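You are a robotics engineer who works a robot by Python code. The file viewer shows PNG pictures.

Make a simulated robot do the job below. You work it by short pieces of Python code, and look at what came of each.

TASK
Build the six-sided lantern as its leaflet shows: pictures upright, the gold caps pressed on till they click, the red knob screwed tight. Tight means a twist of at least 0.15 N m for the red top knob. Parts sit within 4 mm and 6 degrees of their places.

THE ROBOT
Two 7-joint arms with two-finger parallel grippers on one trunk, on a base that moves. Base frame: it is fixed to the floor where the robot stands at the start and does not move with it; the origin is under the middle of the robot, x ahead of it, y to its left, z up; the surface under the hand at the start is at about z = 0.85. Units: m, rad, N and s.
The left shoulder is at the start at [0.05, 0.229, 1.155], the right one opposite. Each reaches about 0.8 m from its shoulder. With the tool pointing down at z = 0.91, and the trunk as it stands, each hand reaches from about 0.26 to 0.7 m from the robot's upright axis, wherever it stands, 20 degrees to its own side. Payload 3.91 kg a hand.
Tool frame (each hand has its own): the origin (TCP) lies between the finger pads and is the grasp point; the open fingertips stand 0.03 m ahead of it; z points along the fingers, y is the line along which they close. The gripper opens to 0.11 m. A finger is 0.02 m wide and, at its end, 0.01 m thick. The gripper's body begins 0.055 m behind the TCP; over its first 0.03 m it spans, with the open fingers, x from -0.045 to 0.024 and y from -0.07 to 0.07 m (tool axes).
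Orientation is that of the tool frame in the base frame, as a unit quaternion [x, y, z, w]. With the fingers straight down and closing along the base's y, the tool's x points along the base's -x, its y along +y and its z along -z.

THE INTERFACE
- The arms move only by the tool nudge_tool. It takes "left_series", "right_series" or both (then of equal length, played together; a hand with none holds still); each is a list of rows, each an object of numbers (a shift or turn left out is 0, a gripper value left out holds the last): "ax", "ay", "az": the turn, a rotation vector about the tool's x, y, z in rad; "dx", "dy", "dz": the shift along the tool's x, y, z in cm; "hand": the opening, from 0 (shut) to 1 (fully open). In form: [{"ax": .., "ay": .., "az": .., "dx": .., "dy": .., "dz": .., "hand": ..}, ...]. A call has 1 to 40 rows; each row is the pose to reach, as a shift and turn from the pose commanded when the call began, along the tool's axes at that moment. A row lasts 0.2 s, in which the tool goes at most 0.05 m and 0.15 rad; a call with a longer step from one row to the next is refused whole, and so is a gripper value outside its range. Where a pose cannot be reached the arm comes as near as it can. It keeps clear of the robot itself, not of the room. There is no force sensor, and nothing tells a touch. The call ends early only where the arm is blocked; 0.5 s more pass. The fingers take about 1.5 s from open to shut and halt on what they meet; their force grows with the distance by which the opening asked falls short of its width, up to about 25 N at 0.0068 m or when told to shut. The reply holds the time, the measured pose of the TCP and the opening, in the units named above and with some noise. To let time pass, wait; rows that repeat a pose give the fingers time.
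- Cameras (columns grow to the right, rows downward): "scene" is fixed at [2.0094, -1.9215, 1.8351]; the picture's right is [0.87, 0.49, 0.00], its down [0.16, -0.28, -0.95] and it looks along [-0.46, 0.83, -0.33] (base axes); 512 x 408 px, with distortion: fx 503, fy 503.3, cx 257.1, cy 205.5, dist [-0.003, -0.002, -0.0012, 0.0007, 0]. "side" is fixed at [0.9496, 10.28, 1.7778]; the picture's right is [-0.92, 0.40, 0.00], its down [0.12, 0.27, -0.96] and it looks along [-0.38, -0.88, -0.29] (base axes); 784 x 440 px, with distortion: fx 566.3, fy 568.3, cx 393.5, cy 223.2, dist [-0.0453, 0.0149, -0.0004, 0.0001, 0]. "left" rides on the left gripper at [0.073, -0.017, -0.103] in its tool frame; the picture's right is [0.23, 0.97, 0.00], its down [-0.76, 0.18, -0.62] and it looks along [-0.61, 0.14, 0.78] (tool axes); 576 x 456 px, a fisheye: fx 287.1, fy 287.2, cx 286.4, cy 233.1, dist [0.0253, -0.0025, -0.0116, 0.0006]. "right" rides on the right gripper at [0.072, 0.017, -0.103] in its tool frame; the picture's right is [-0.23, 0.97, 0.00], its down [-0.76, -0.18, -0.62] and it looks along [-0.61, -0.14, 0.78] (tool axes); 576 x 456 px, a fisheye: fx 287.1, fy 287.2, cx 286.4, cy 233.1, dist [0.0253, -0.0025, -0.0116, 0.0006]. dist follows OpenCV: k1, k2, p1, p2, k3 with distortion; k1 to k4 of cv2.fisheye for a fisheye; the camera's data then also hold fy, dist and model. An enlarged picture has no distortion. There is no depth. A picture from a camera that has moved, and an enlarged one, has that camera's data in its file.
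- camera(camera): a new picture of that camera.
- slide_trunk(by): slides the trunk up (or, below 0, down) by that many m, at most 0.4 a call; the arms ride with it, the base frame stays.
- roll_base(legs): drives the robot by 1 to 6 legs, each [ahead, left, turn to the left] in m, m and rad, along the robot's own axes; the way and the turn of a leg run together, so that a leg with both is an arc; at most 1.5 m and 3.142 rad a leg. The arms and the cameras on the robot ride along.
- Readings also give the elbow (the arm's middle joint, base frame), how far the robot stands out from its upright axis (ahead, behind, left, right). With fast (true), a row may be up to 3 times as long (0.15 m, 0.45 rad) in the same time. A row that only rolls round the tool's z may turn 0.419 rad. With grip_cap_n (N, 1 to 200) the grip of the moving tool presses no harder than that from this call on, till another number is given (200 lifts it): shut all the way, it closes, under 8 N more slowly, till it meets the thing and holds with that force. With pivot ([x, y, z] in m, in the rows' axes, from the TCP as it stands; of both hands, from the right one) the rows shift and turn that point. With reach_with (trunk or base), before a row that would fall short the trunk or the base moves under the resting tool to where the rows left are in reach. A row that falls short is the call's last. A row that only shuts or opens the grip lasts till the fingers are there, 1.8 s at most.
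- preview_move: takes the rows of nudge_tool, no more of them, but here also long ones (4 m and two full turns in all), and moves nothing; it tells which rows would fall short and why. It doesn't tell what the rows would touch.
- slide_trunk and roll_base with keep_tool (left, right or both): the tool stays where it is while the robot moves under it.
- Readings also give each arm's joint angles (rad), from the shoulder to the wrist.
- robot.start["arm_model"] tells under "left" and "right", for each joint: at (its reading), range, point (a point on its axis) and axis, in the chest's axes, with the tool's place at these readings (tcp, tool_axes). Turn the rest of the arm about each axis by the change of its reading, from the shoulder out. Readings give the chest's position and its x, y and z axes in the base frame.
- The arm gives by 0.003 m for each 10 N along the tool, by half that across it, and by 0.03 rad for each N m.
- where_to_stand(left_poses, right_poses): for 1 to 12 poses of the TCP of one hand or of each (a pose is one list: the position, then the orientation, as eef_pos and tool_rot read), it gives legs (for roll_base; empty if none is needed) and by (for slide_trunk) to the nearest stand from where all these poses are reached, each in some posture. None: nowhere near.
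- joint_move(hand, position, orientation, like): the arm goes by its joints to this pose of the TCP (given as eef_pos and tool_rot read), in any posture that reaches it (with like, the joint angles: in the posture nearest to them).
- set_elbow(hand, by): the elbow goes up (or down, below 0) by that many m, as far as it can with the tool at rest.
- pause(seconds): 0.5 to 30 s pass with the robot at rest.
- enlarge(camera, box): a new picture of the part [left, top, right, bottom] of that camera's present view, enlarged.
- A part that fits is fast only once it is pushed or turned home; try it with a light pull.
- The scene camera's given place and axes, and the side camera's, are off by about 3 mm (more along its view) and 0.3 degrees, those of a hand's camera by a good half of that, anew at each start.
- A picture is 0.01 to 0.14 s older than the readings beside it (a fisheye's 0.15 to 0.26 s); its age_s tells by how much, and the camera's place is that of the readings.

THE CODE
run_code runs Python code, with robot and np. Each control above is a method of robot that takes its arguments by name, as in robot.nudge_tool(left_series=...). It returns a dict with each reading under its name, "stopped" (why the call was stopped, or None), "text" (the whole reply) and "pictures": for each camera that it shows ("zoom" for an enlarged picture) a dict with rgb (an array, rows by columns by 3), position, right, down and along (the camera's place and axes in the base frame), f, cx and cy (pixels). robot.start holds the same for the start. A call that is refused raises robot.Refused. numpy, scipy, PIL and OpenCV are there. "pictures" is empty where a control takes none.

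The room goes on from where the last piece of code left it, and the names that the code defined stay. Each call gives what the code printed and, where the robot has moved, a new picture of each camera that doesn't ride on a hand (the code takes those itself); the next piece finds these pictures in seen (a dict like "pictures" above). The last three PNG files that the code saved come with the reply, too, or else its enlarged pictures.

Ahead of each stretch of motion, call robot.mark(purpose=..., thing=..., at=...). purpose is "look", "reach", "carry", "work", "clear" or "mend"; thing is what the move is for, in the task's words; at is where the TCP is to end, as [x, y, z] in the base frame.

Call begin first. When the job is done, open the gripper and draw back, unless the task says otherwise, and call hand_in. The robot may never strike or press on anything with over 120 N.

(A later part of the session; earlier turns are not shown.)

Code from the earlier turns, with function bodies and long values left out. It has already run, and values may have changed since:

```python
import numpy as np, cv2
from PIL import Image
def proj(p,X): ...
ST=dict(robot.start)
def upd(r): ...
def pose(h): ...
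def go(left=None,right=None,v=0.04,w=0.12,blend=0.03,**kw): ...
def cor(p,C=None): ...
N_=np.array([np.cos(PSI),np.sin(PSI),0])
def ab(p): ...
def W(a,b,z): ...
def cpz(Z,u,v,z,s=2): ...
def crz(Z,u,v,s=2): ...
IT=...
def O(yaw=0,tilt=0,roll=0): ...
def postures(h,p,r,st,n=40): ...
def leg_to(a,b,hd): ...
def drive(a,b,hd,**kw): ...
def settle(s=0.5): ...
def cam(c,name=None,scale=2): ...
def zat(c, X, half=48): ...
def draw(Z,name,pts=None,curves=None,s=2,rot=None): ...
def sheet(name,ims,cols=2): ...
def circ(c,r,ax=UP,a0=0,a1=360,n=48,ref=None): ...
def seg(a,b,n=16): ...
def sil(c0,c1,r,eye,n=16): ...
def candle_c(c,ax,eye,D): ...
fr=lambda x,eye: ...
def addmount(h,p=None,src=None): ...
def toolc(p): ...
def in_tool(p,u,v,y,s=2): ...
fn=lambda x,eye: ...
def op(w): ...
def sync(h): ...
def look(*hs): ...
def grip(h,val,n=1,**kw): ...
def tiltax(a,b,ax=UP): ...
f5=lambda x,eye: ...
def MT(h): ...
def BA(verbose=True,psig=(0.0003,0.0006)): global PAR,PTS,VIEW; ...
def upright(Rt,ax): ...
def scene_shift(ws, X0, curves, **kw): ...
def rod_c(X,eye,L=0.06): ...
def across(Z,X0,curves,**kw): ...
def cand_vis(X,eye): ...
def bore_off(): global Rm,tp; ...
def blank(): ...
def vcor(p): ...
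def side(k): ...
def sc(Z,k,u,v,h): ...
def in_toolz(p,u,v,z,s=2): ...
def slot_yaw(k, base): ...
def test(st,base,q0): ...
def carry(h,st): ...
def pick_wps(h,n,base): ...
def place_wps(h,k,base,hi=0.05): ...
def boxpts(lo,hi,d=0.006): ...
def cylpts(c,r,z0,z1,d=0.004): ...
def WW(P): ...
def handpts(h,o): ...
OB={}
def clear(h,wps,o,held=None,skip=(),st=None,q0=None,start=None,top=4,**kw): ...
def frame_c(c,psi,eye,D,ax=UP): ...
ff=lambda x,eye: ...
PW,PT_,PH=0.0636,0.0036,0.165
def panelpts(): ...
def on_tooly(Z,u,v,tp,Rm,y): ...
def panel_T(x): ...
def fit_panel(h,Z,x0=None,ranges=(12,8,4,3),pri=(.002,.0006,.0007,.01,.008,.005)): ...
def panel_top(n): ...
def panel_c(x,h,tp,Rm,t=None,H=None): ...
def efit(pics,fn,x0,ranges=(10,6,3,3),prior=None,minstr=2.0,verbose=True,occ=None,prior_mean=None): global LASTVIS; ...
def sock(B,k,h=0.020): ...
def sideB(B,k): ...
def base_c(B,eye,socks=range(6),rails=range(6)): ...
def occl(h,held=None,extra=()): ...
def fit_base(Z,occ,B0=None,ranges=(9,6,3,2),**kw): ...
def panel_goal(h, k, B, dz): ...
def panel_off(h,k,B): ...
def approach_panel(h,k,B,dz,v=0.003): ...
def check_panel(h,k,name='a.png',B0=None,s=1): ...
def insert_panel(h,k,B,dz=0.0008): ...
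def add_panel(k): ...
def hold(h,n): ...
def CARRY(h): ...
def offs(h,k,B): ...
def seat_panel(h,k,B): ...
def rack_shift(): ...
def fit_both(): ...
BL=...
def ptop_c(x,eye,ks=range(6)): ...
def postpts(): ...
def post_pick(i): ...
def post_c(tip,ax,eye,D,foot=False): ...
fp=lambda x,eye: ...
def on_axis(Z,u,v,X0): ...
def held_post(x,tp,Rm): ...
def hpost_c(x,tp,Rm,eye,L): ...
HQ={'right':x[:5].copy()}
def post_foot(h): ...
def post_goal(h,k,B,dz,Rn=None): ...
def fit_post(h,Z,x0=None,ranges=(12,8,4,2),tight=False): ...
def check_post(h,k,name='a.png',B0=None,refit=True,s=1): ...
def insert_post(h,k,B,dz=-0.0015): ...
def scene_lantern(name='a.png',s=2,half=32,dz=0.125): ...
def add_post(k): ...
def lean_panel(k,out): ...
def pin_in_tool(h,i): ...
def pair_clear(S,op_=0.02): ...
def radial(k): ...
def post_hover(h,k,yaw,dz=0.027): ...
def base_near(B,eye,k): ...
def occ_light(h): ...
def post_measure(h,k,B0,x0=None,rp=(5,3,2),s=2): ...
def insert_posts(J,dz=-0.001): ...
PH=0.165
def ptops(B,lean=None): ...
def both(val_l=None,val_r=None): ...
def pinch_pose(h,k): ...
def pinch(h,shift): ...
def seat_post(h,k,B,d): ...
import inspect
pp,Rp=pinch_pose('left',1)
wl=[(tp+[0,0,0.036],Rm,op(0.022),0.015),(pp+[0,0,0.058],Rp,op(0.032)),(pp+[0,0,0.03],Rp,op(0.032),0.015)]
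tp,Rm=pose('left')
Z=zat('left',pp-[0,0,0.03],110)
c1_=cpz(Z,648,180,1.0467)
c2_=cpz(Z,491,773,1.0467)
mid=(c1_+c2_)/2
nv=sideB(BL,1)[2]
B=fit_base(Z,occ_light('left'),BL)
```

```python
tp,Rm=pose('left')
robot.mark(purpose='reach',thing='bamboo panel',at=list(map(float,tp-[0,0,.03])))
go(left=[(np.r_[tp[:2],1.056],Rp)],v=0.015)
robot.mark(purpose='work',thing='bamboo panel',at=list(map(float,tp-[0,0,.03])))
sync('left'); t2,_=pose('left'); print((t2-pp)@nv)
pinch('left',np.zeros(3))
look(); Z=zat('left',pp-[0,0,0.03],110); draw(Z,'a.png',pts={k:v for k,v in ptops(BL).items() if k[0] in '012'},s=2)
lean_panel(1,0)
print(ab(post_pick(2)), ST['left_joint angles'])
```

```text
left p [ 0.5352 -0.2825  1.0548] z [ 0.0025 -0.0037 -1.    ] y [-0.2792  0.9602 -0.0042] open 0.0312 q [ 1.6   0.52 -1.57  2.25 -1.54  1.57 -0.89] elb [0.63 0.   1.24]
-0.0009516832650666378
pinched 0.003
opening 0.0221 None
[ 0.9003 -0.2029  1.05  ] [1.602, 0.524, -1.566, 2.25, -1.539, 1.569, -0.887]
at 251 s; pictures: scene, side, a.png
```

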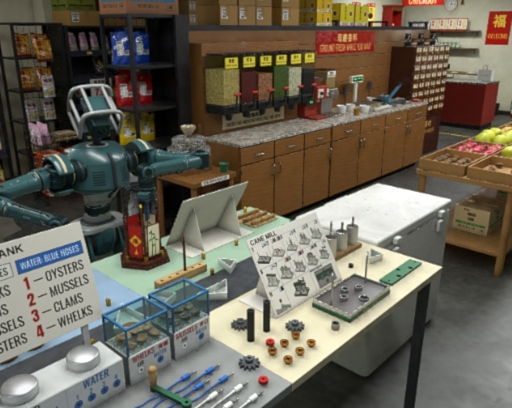

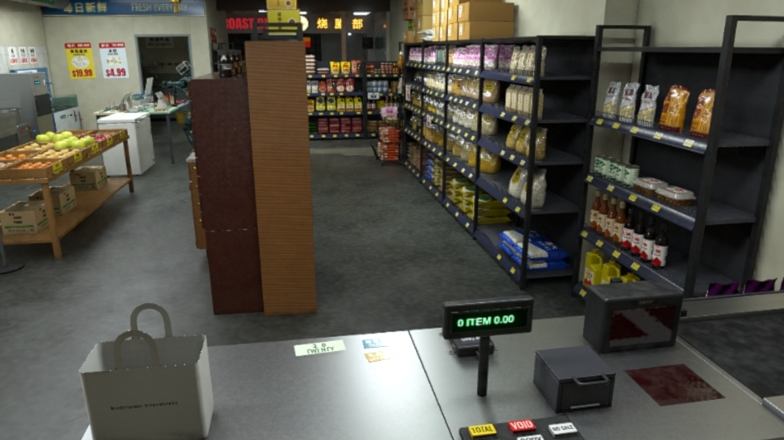

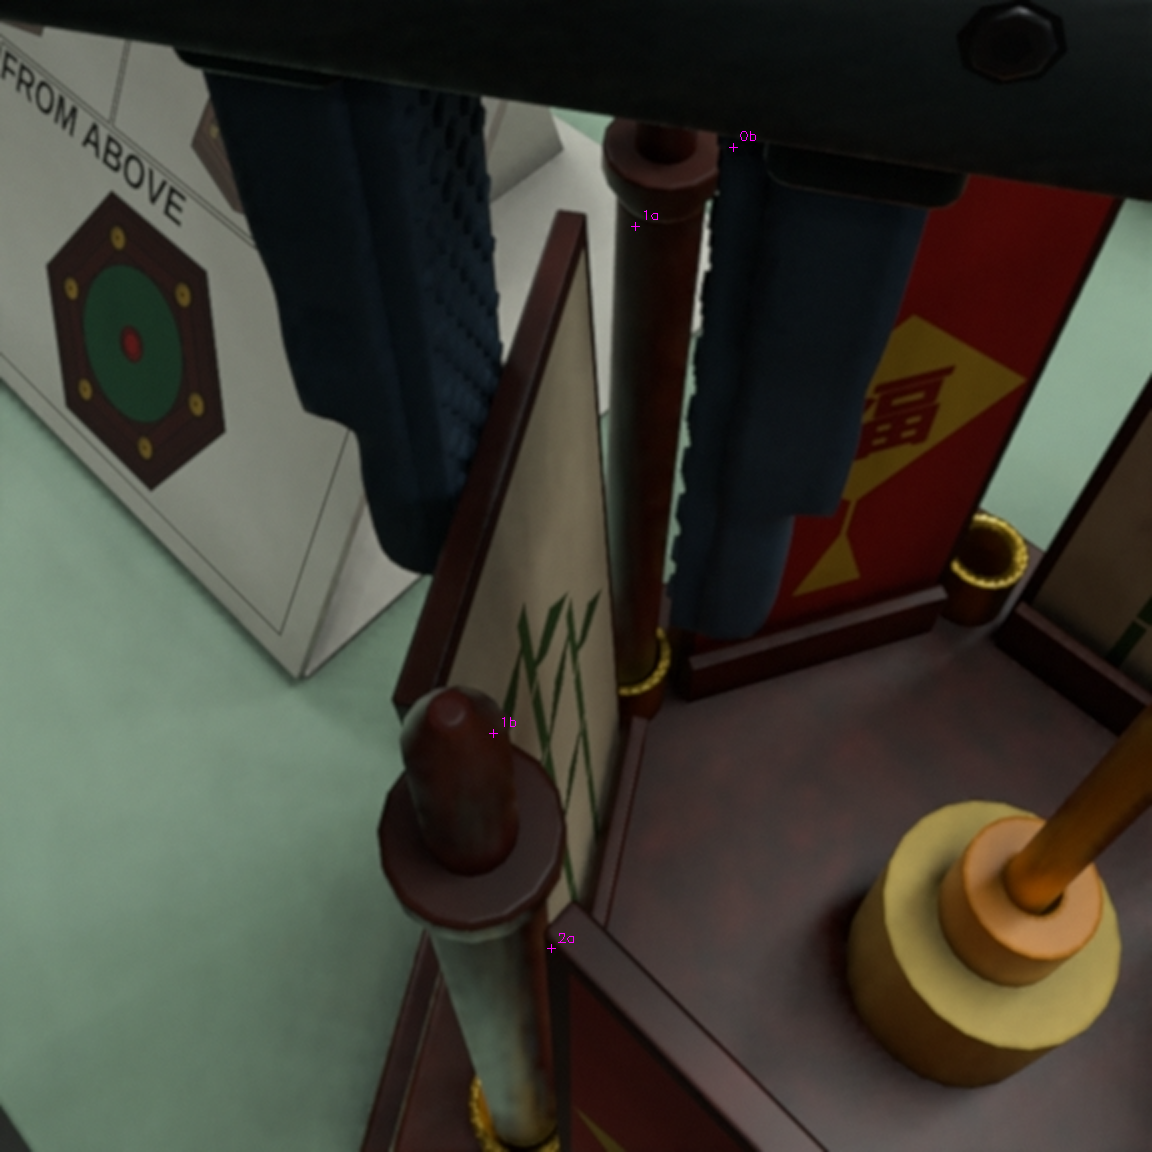

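```python
cc,al,nv=sideB(BL,1)
c2_=cpz(Z,471,835,1.0467); c1_=cpz(Z,660,148,1.0467); mid=(c1_+c2_)/2
print('posts along',(c1_-mid)@al,(c2_-mid)@al,'PW',PW,'PH',PH)
for uv in [(558,211),(586,213),(393,697)]:
    p=cpz(Z,*uv,1.044)-mid; print(uv,'out',p@nv,'along',p@al)
tp,Rm=pose('left'); print('tcp',(tp-mid)@nv,(tp-mid)@al)
Z2=zat('left',sock(BL,2,0)*[1,1,0]+[0,0,1.044],50); draw(Z2,'a.png')
Z3=zat('left',cc,50); draw(Z3,'b.png')
scene_lantern('c.png',half=20,dz=0.17)
```

```text
posts along -0.042084384584309985 0.04208438458430988 PW 0.0636 PH 0.165
(558, 211) out 0.010370649975117715 along -0.03136642120632306
(586, 213) out 0.007016344234864129 along -0.0318205895128546
(393, 697) out 0.01061147797831882 along 0.031189303284140206
tcp -0.00015038152434115372 0.00015224804226884016
at 251 s; pictures: a.png, b.png, c.png
```

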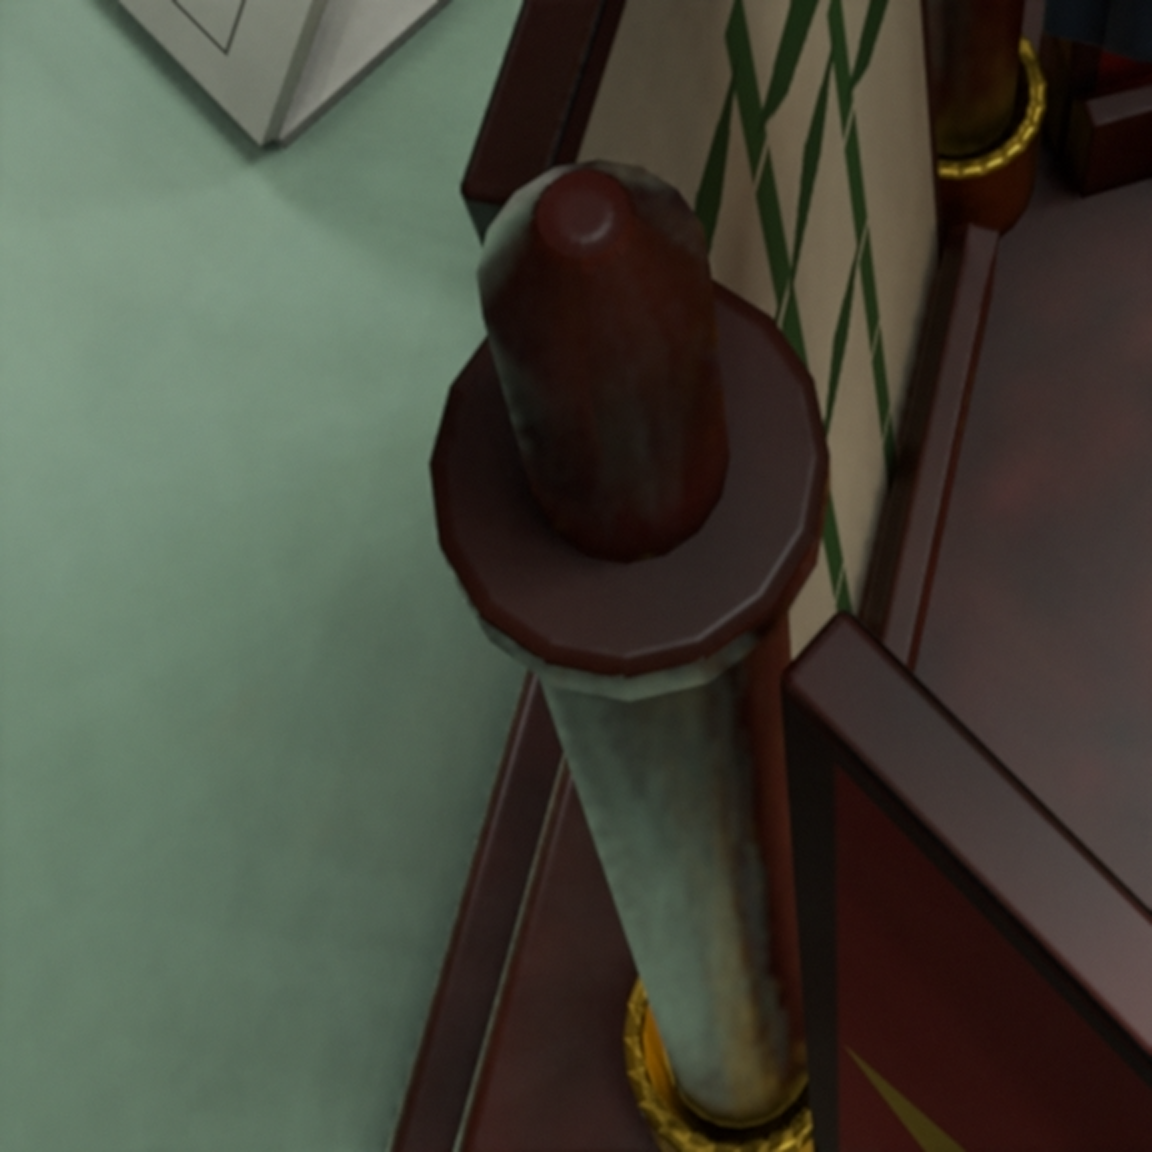

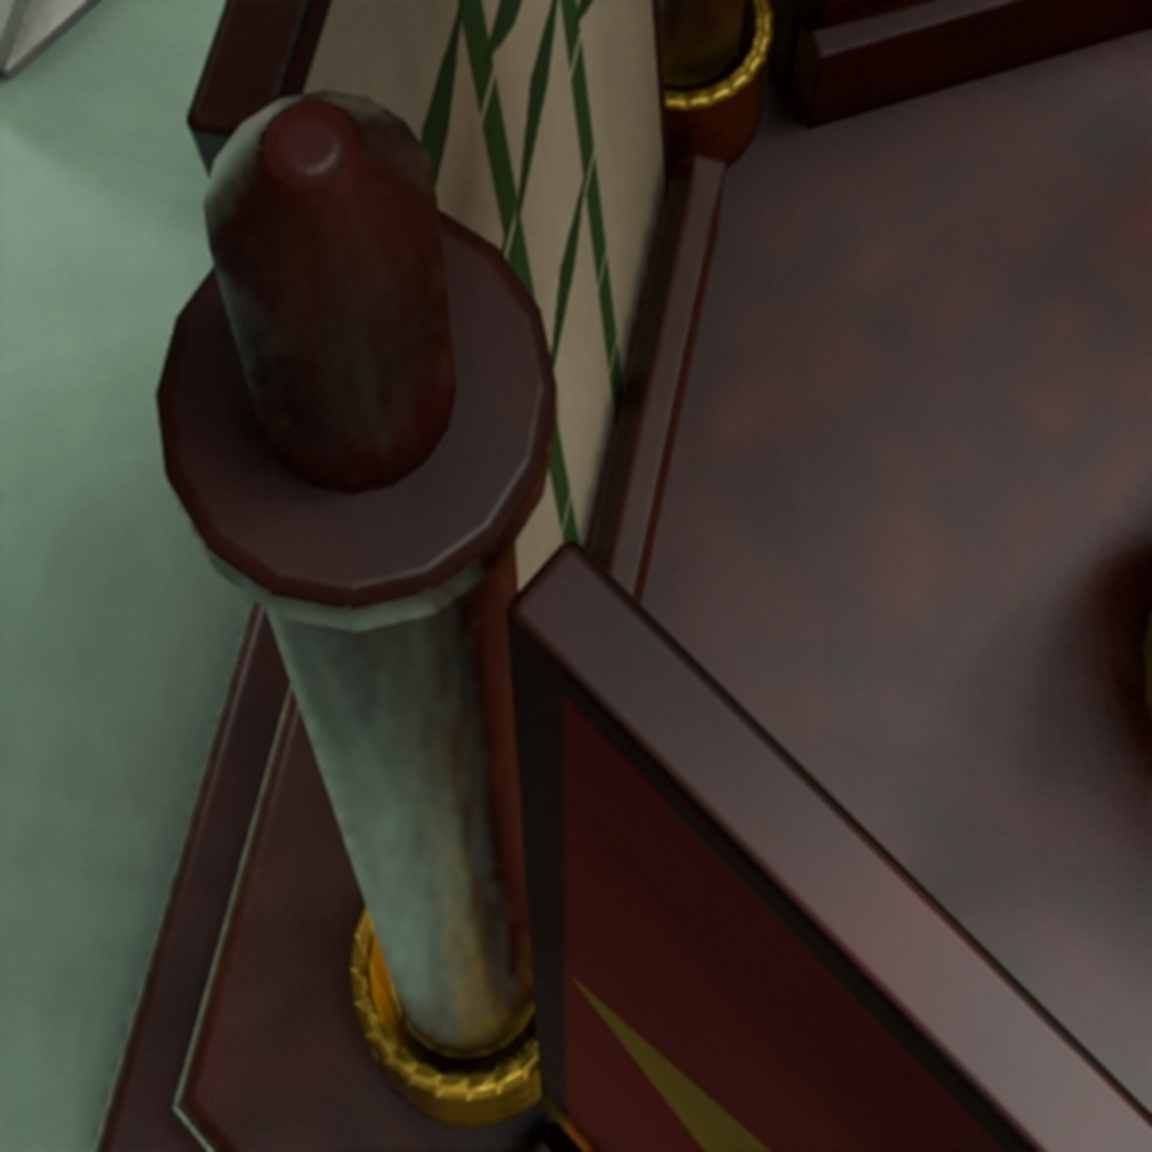

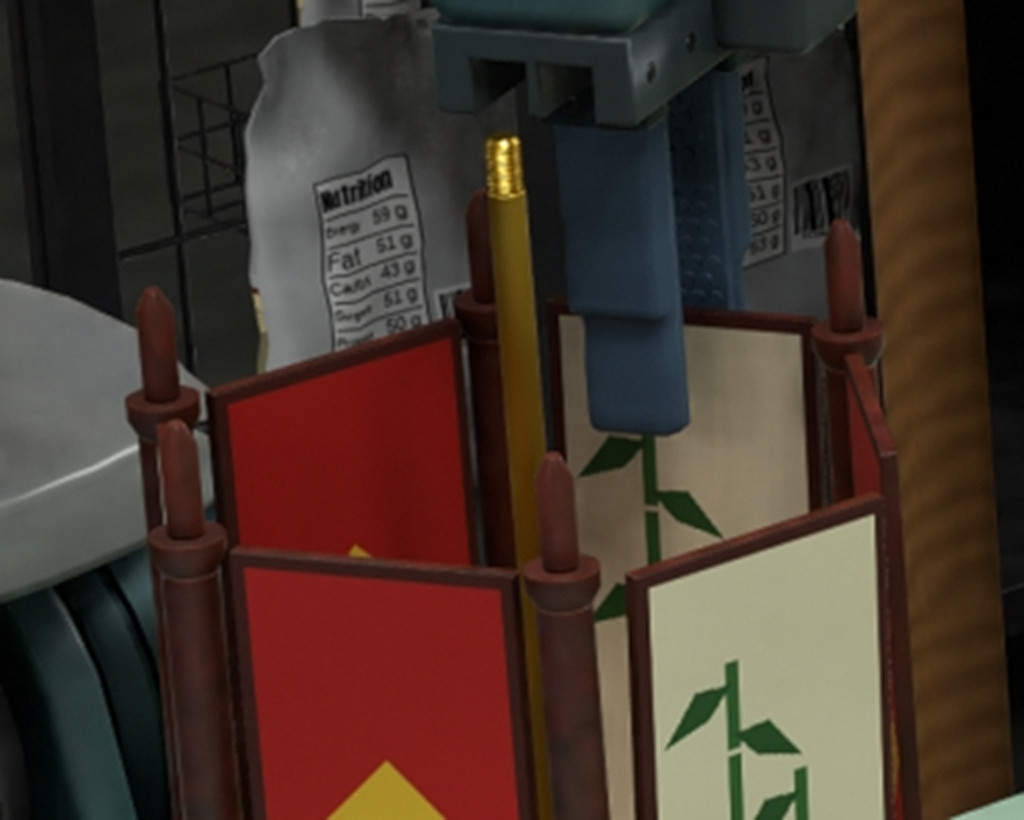

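```python
def pinch2(h,shift,down=0.0008):
    tp,Rm=pose(h); d=Rm.inv().apply(shift)*100; row=dict(dx=float(d[0]),dy=float(d[1]),dz=float(d[2])); row2=dict(row,dz=row['dz']+down*100)
    r=upd(robot.nudge_tool(**{h+'_series':[dict(row,hand=op(0.018)),dict(row,hand=op(0.002)),dict(row2),dict(row2),dict(row2,hand=op(0.0072))]})); print('opening',r[h+'_opening'],r['stopped']); look()
robot.mark(purpose='mend',thing='bamboo panel',at=list(map(float,pp)))
pinch2('left',-0.0003*nv)
Z=zat('left',pp-[0,0,0.03],110); draw(Z,'a.png',pts={k:v for k,v in ptops(BL).items() if k[0] in '012'},s=2)
```

```text
opening 0.0078 None
at 253 s; pictures: scene, side, a.png
```

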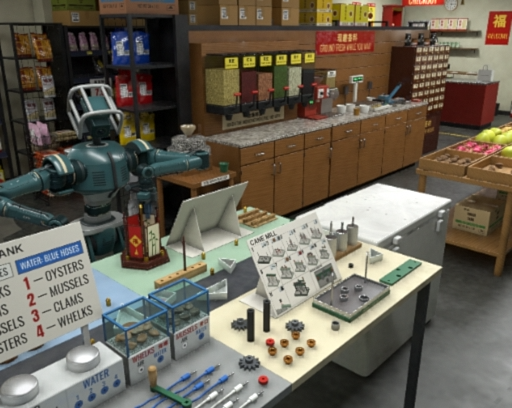

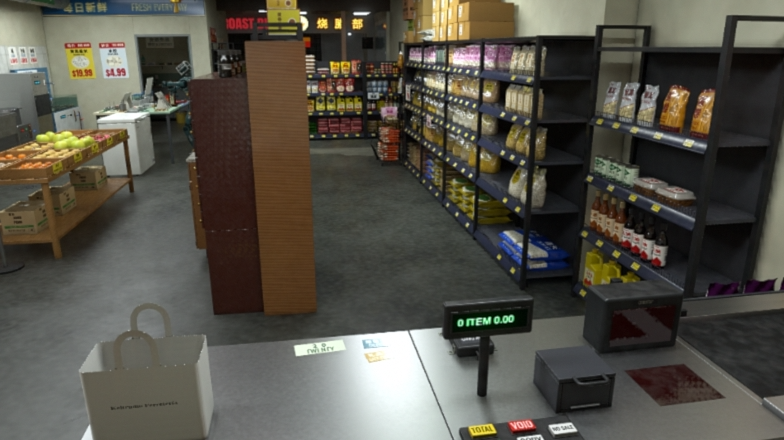

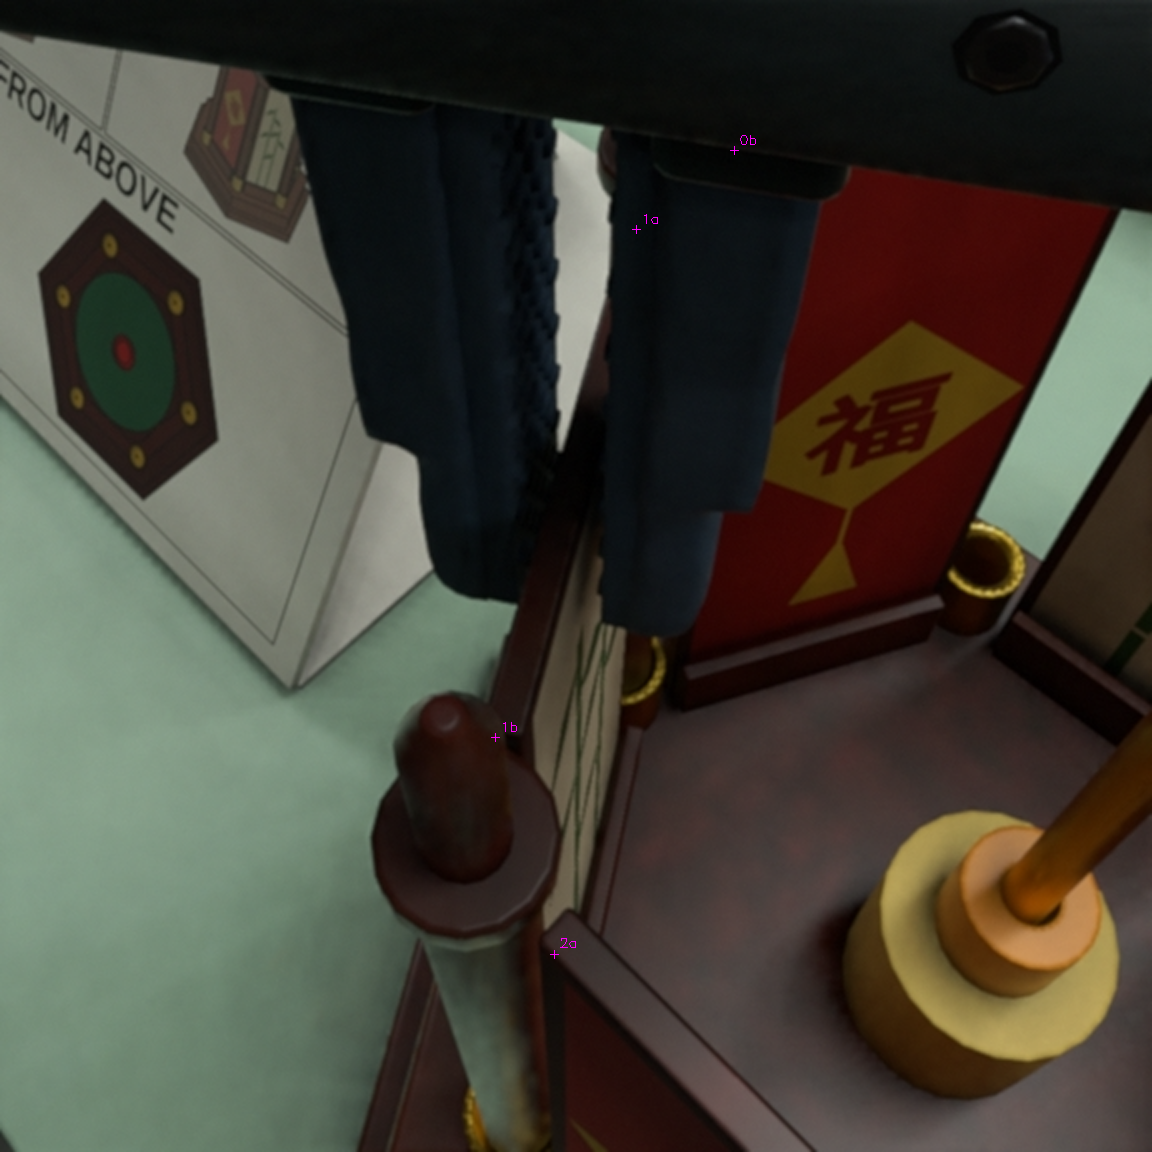

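```python
tp,Rm=pose('left'); pk=post_pick(2)-0.001*N_
for yw in (60,90,120):
    wl=[(tp+[0,0,0.04],Rm,op(0.022),0.02),(W(0.62,-0.15,1.168),O(30+(yw-30)*0.3)),(W(0.80,-0.19,1.168),O(yw)),(pk+[0,0,0.05],O(yw)),(pk,O(yw),None,0.015)]
    print(yw); q=clear('left',wl,0.0078,top=6,blend=0.02)
print(ab(tp))
```

```text
60
rows 18 ik err 0.0002 margin 0.24 q [ 1.59 -0.15 -1.6   0.44 -1.53  1.57 -1.5 ] hand-post2 3mm@15 hand-L_p1 9mm@0 hand-rod 10mm@0 hand-L_post2 24mm@0 hand-L_post1 27mm@3 hand-L_p2 34mm@0
90
rows 20 ik err 0.0002 margin 0.24 q [ 1.59 -0.15 -1.64  0.44 -1.5   1.56 -0.98] hand-post2 3mm@18 hand-L_p1 9mm@0 hand-rod 10mm@0 hand-L_post2 24mm@0 hand-L_post1 28mm@0 hand-L_p2 34mm@0
120
rows 24 ik err 0.0001 margin 0.24 q [ 1.6  -0.15 -1.68  0.44 -1.46  1.55 -0.46] hand-post2 3mm@23 hand-L_p1 9mm@0 hand-rod 10mm@0 hand-L_post2 24mm@0 hand-L_post1 28mm@0 hand-L_p2 34mm@0
[ 0.5854 -0.1488  1.0539]
at 253 s; pictures: none, as the robot has not moved
```

```python
robot.mark(purpose='clear',thing='bamboo panel',at=list(map(float,tp+[0,0,0.04])))
grip('left',op(0.022)); sync('left'); tp,Rm=pose('left')
robot.mark(purpose='reach',thing='post',at=list(map(float,pk)))
yw=90
wl=[(tp+[0,0,0.04],Rm,op(0.022),0.02),(W(0.62,-0.15,1.168),O(30+(yw-30)*0.3)),(W(0.80,-0.19,1.168),O(yw)),(pk+[0,0,0.05],O(yw)),(pk+[0,0,0.025],O(yw),None,0.015)]
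go(left=wl,blend=0.02); look()
t,im=pin_in_tool('left',2); Image.fromarray(im).save('a.png')
scene_lantern('b.png',half=20,dz=0.17)
```

```text
opening 0.0217 None
left p [ 0.8286 -0.4077  1.0743] z [-0.0044 -0.0009 -1.    ] y [-0.9718  0.2359  0.004 ] open 0.0217 q [ 1.63 -0.18 -1.61  0.37 -1.5   1.61 -1.02] elb [ 0.6  -0.21  1.25]
left tip in tool mm [ 1.1  1.1 34.9]
at 259 s; pictures: scene, side, a.png, b.png
```

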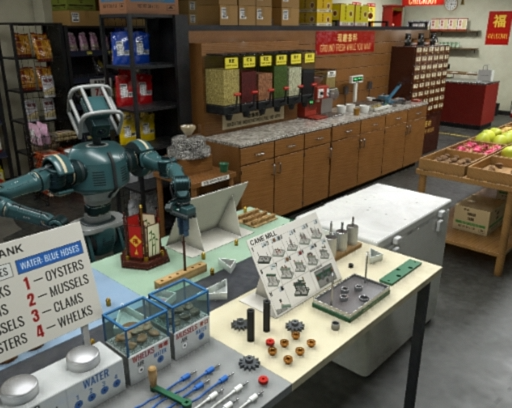

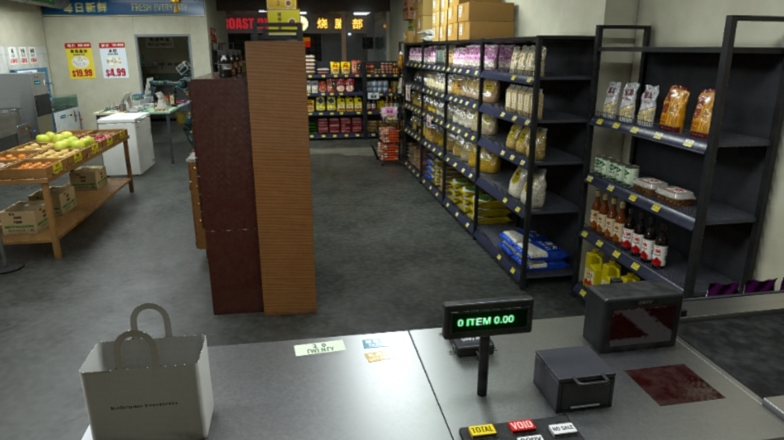

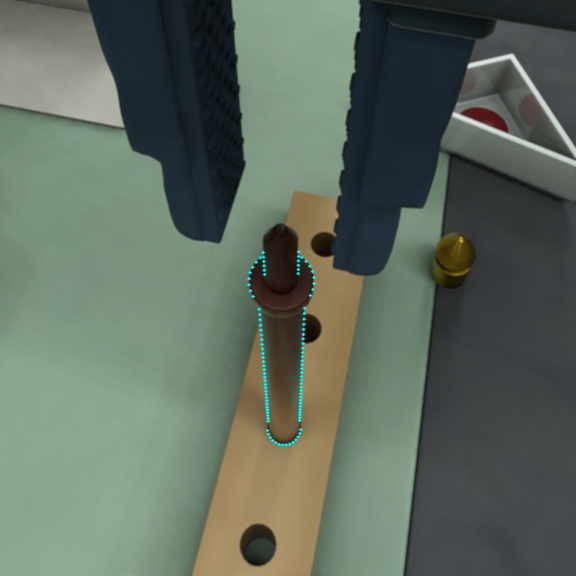

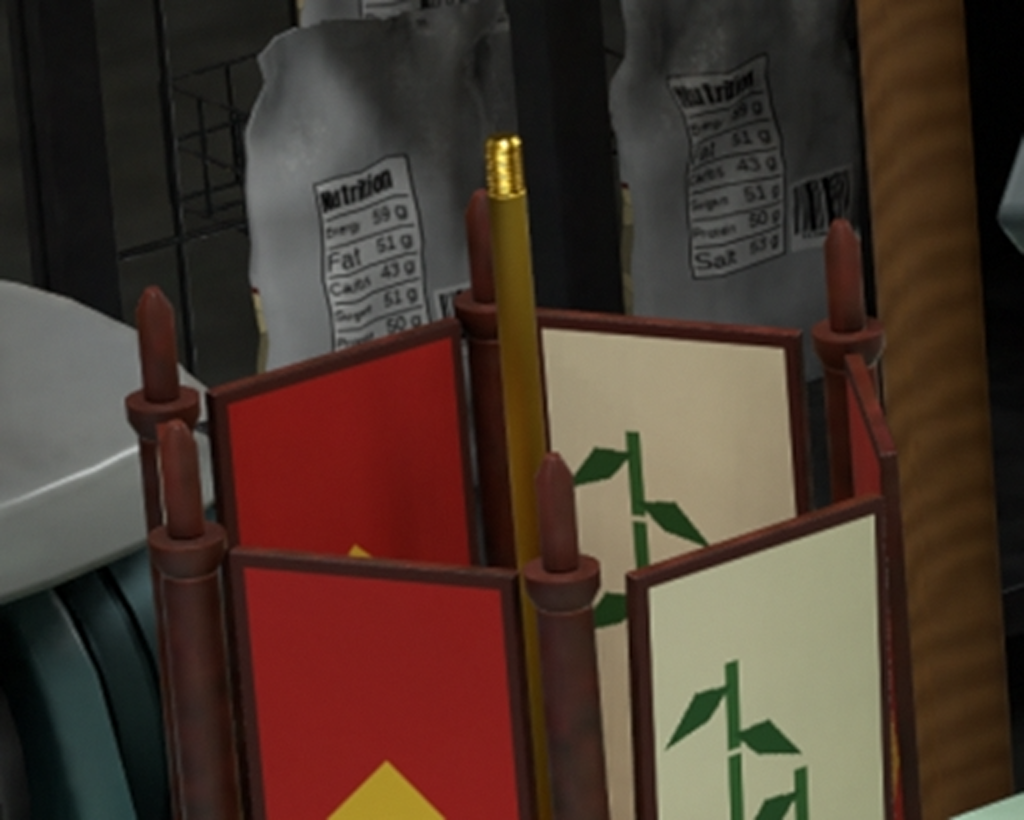

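```python
pA=cam('left','a.png',2)
print({k:np.round(ab(v),3) for k,v in PTS.items() if k[0]=='c'},{k:np.round(ab(v),3) for k,v in IT.items()})
ZA={}
for k,X in dict(c1=W(0.811,-0.027,0.865),c2=W(0.957,-0.105,0.865),c3=W(0.811,0.187,0.865),knob=W(1.138,0.149,0.865)).items():
    print(k,proj(cor(pA),X)); 
    try: ZA[k]=zat('left',X,24)
    except Exception as e: print(e)
sheet('b.png',[draw(z,None,s=1) for z in ZA.values()])
```

```text
{'c1': array([ 0.814, -0.027,  0.881]), 'c2': array([ 0.96 , -0.106,  0.882]), 'c5': array([ 1.056, -0.726,  0.883]), 'c6': array([ 0.866, -0.548,  0.876]), 'candle': array([ 0.951, -0.793,  0.91 ])} {'knob': array([1.138, 0.149, 0.852]), 'candle': array([ 0.948, -0.792,  0.852]), 'c5': array([ 1.058, -0.729,  0.882]), 'c6': array([ 0.86 , -0.546,  0.882]), 'c4': array([0.529, 0.546, 0.882]), 'c1': array([ 0.811, -0.027,  0.882]), 'c2': array([ 0.956, -0.104,  0.882]), 'c3': array([0.811, 0.187, 0.882]), 'roof': array([0.863, 0.552, 0.89 ]), 'lantern': array([ 0.622, -0.212,  1.112]), 'frame': array([ 0.61 , -0.581,  0.863]), 'post0': array([ 0.898, -0.124,  1.042]), 'r0': array([0.583, 0.574, 1.023]), 'g2': array([0.704, 0.421, 1.024]), 'lf': array([ 0.766, -0.062,  0.856])}
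c1 [317.4085 240.5914]
c2 [221.3451 172.1884]
c3 [283.8019 322.6997]
knob [116.5141 279.9506]
at 259 s; pictures: a.png, b.png
```

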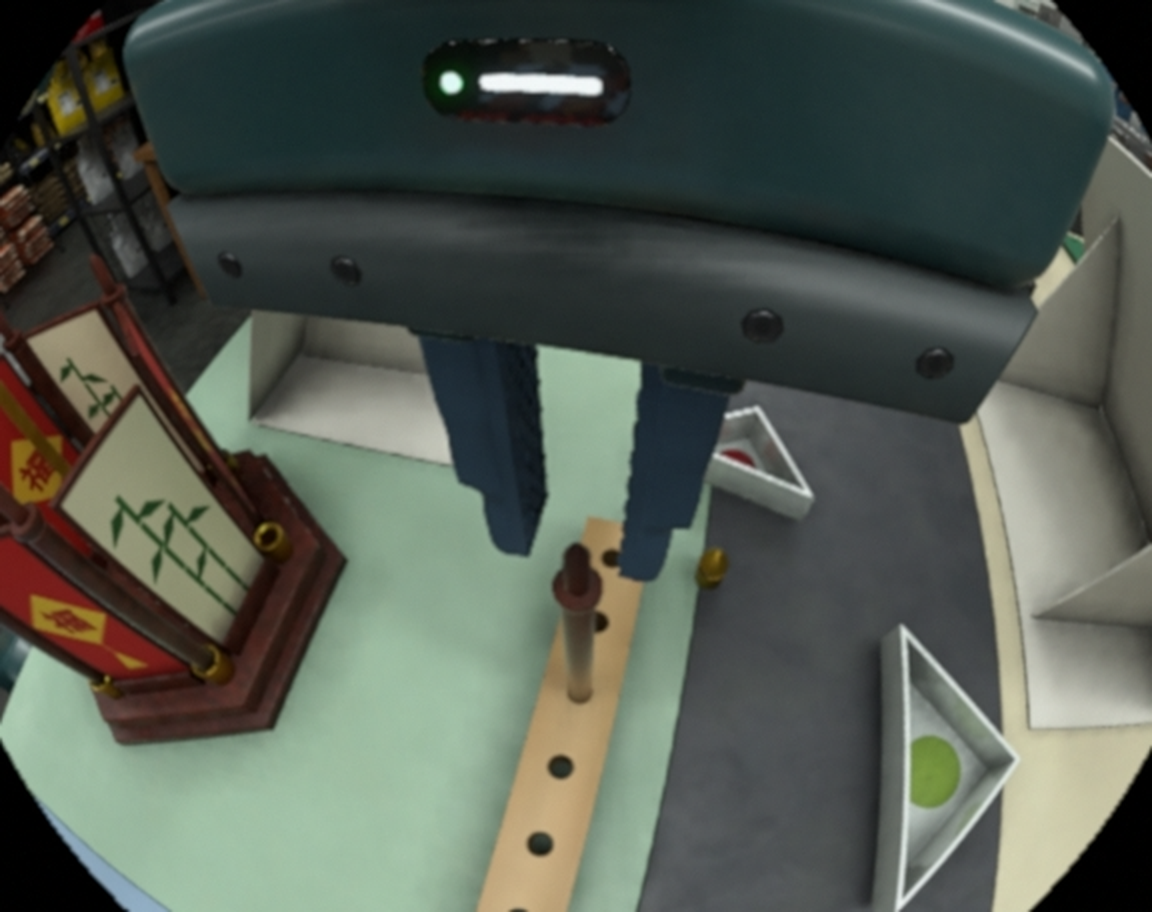

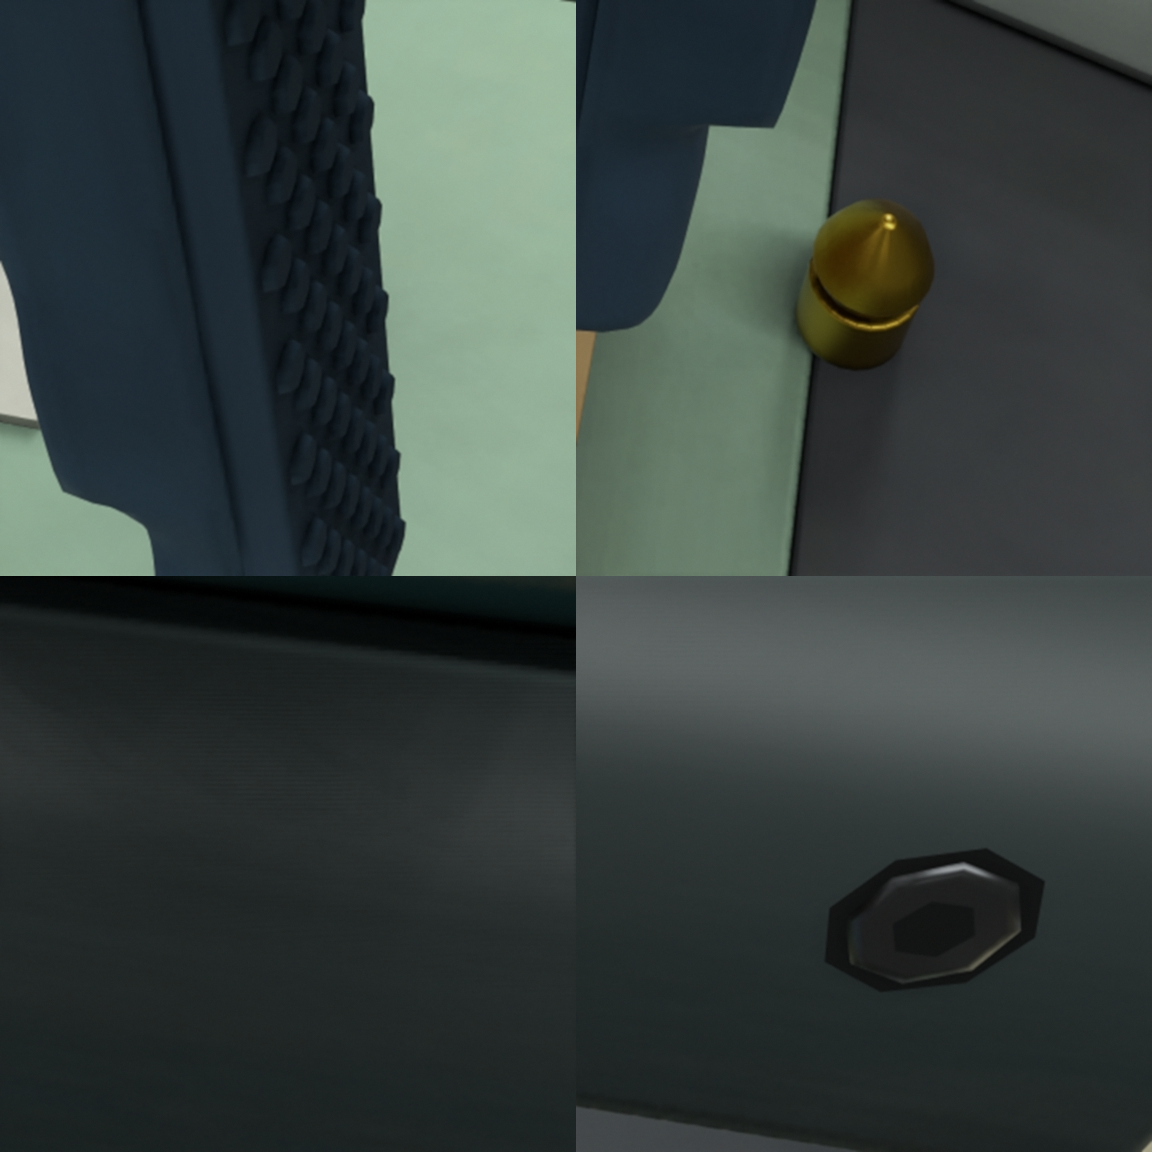

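```python
tp,Rm=pose('left'); g=tp+Rm.apply([t[0],t[1],t[2]-0.0095])
robot.mark(purpose='reach',thing='post',at=list(map(float,g)))
go(left=[(g,O(90))],v=0.012); grip('left',0); look()
t,im=pin_in_tool('left',2); Image.fromarray(im).save('a.png')
HQ['left']=np.array([t[0],0,.0095,0,-.002])
OB.pop('post2',None)
tp,Rm=pose('left'); tg,Rt=post_hover('left',0,150)
wl=[(tp+[0,0,.05],Rm,None,0.012),(tg+0.05*radial(0)+[0,0,.03],O(145)),(tg+0.03*radial(0)+[0,0,.02],Rt),(tg,Rt,None,0.012)]
print(ab(tg)); q=clear('left',wl,0.008,held=postpts(),top=8,blend=0.015,skip=[('held','block')])
```

```text
left p [ 0.8277 -0.4084  1.0489] z [ 0.0047  0.0037 -1.    ] y [-0.9721  0.2344 -0.0037] open 0.0217 q [ 1.59 -0.16 -1.63  0.42 -1.51  1.57 -0.99] elb [ 0.61 -0.2   1.24]
opening 0.0062 None
left tip in tool mm [0.  0.3 8.6]
[ 0.6959 -0.1695  1.1068]
rows 18 ik err 0.0002 margin 0.24 q [ 1.75  0.42 -1.59  1.81 -1.4   1.59  0.87] held-table 2mm@0 held-L_p0 5mm@17 held-L_p5 5mm@17 held-base 7mm@17 hand-L_p0 35mm@17 hand-L_p5 35mm@17 hand-rod 53mm@17
at 261 s; pictures: scene, side, a.png
```

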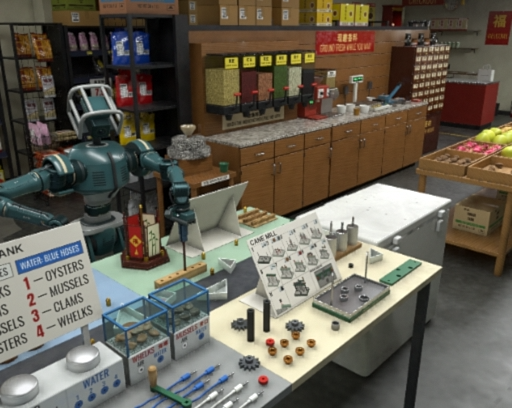

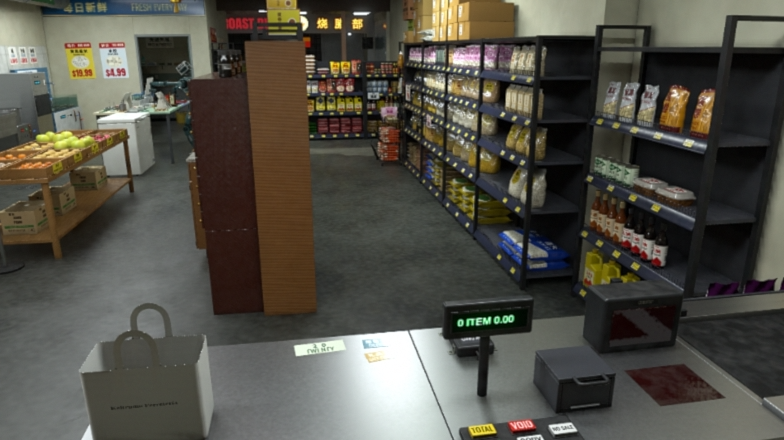

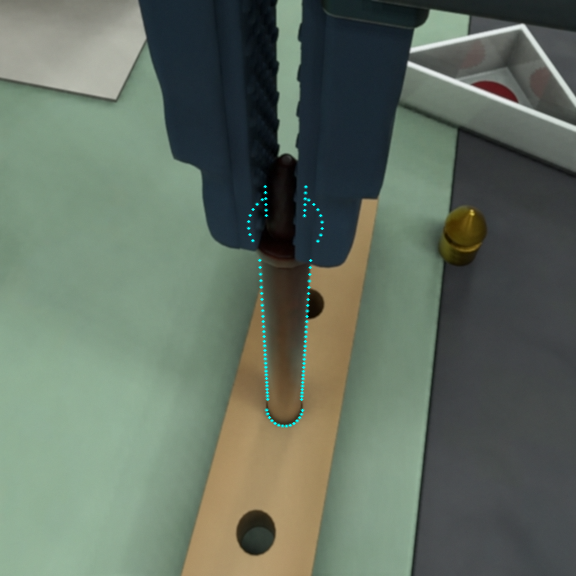

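```python
robot.mark(purpose='carry',thing='post',at=list(map(float,tg-[0,0,.027])))
go(left=wl,blend=0.015); look()
B,d,im=post_measure('left',0,BL); Image.fromarray(im).save('a.png')
scene_lantern('b.png')
```

```text
left p [ 0.6359 -0.3277  1.1049] z [ 0.0033 -0.0078 -1.    ] y [-0.6921 -0.7218  0.0033] open 0.0062 q [ 1.78  0.42 -1.61  1.81 -1.37  1.56  0.86] elb [ 0.63 -0.03  1.29]
efit [ 0.0005  0.0001  0.0095 -0.0017 -0.0001] n 82 med 0.35 in 0.96
efit [ 0.5551 -0.3517  0.8783 -0.2389] n 114 med 0.75 in 0.60
left base shift [-1.4  1.2  0.  -1.8] foot off mm [-0.7 -2.2 26.9] tilt [-0.8  8.7]
at 266 s; pictures: scene, side, a.png, b.png
```

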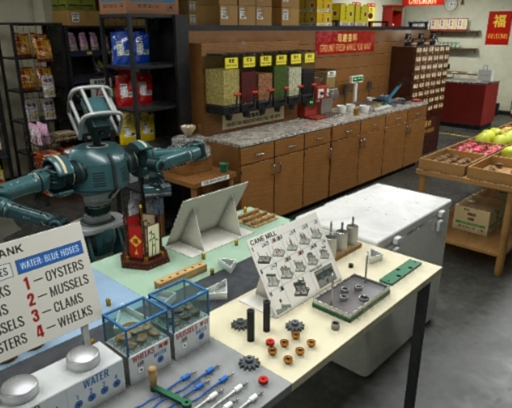

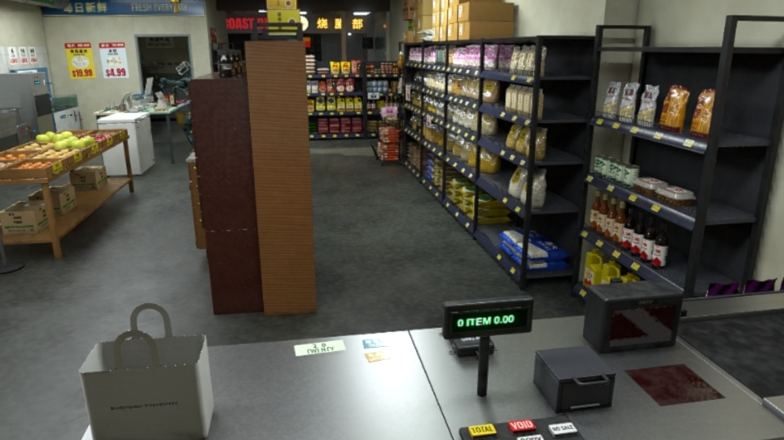

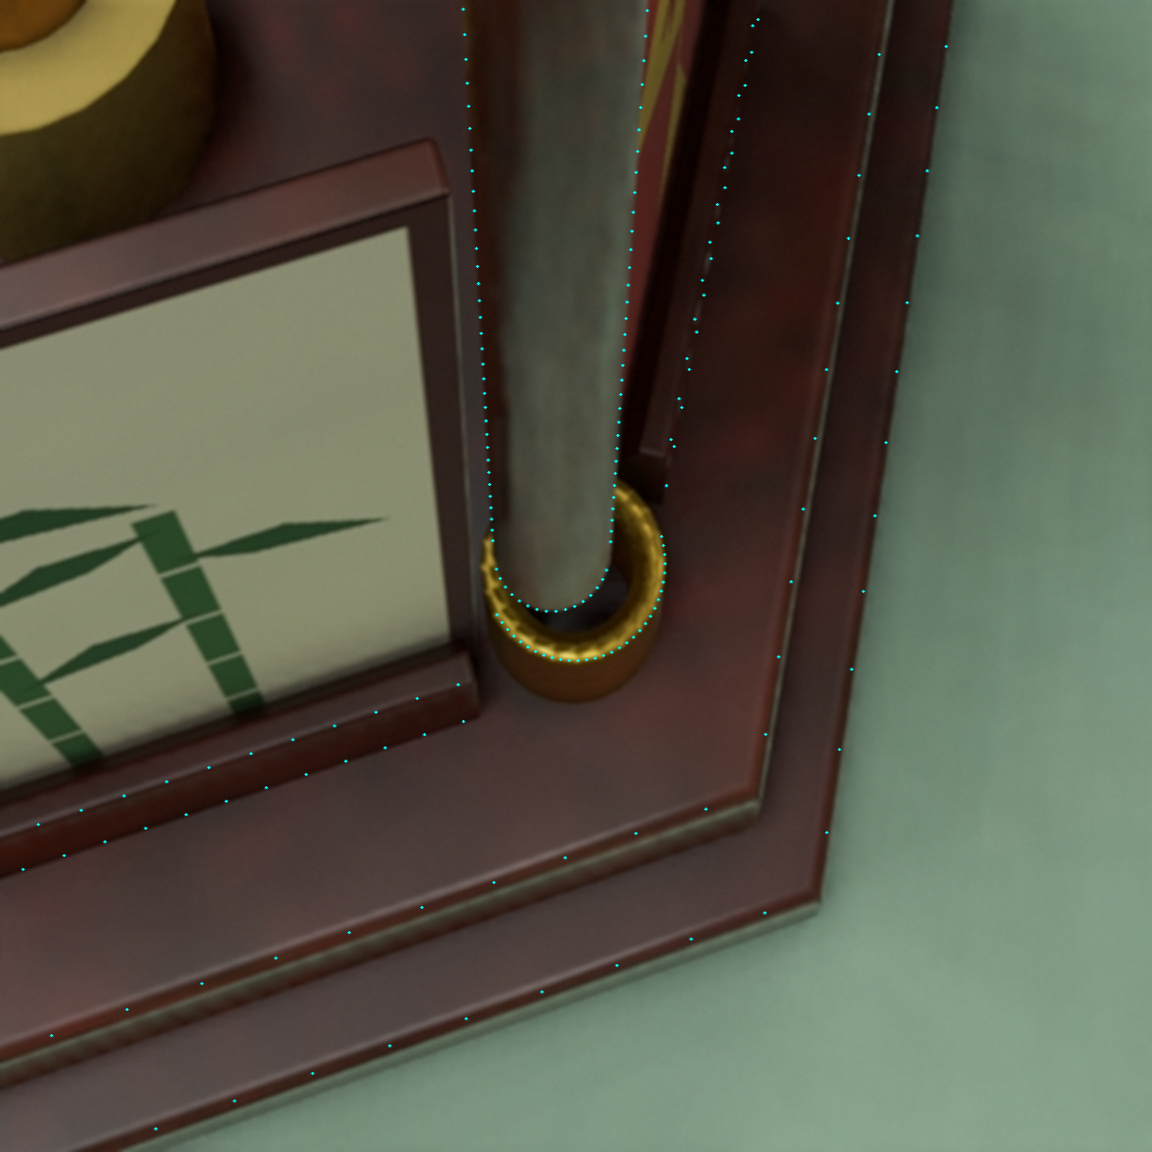

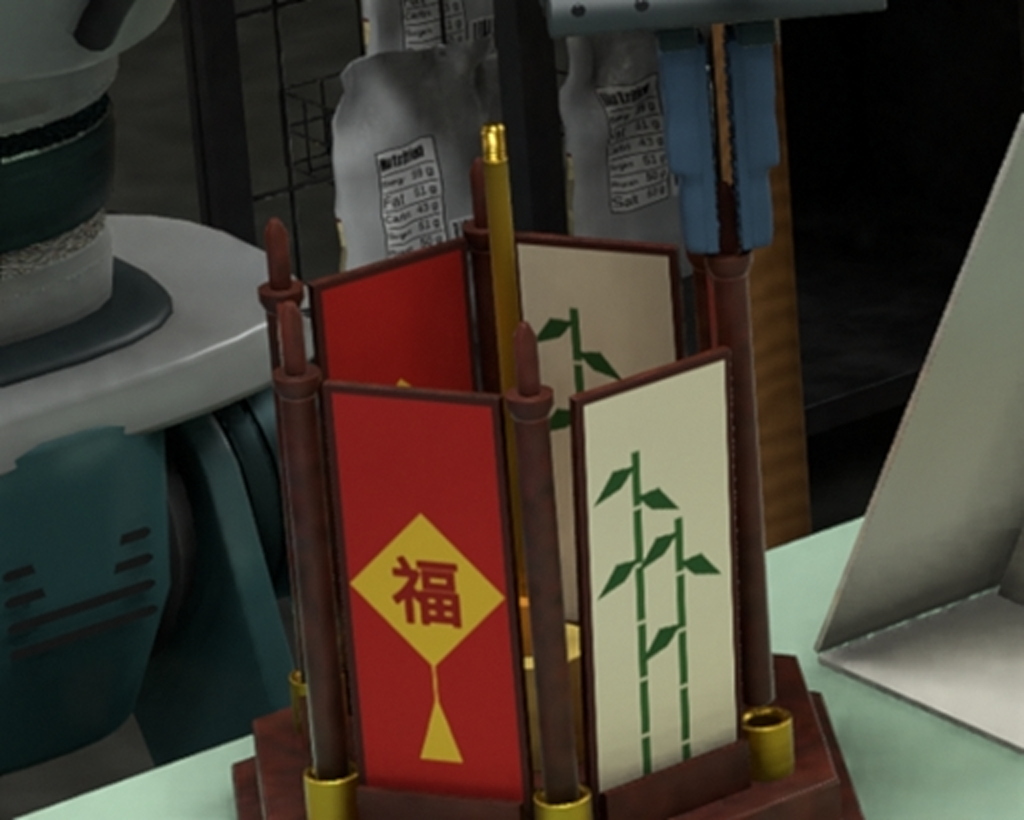

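```python
ok=seat_post('left',0,B,d); print(ok); scene_lantern('c.png')
```

```text
left p [ 0.6376 -0.3277  1.1047] z [-0.0026 -0.0011 -1.    ] y [-0.6843 -0.7292  0.0026] open 0.0062 q [ 1.78  0.42 -1.62  1.8  -1.37  1.57  0.86] elb [ 0.63 -0.03  1.29]
efit [ 0.0008  0.      0.0095 -0.0018 -0.0018] n 84 med 0.33 in 0.93
Traceback (most recent call last):
  File "code80", line 15, in post_measure
    B=efit([Z],lambda B,eye: base_near(B,eye,k),B0,ranges=(14,9,5,3,2),prior=[.003,.003,.0001,.002],occ=occ_light(h))
  File "code53", line 38, in efit
    x=least_squares(res2,x,x_scale=1e-3).x
      ~~~~~~~~~~~~~^^^^^^^^^^^^^^^^^^^^^
  File "code53", line 36, in res2
    r=res(x); r=np.sign(r)*fs*np.sqrt(np.log1p((r/fs)**2))
  File "code53", line 32, in res
    o=[(((uvn(q,x)-m[0])*m[1]).sum(1))[m[2]] for q,m in zip(Q,M)]
          ~~~~~~~~^~~~~
ValueError: operands could not be broadcast together with shapes (264,2) (278,2)
at 267 s; pictures: scene, side, 681_zoom.png
```

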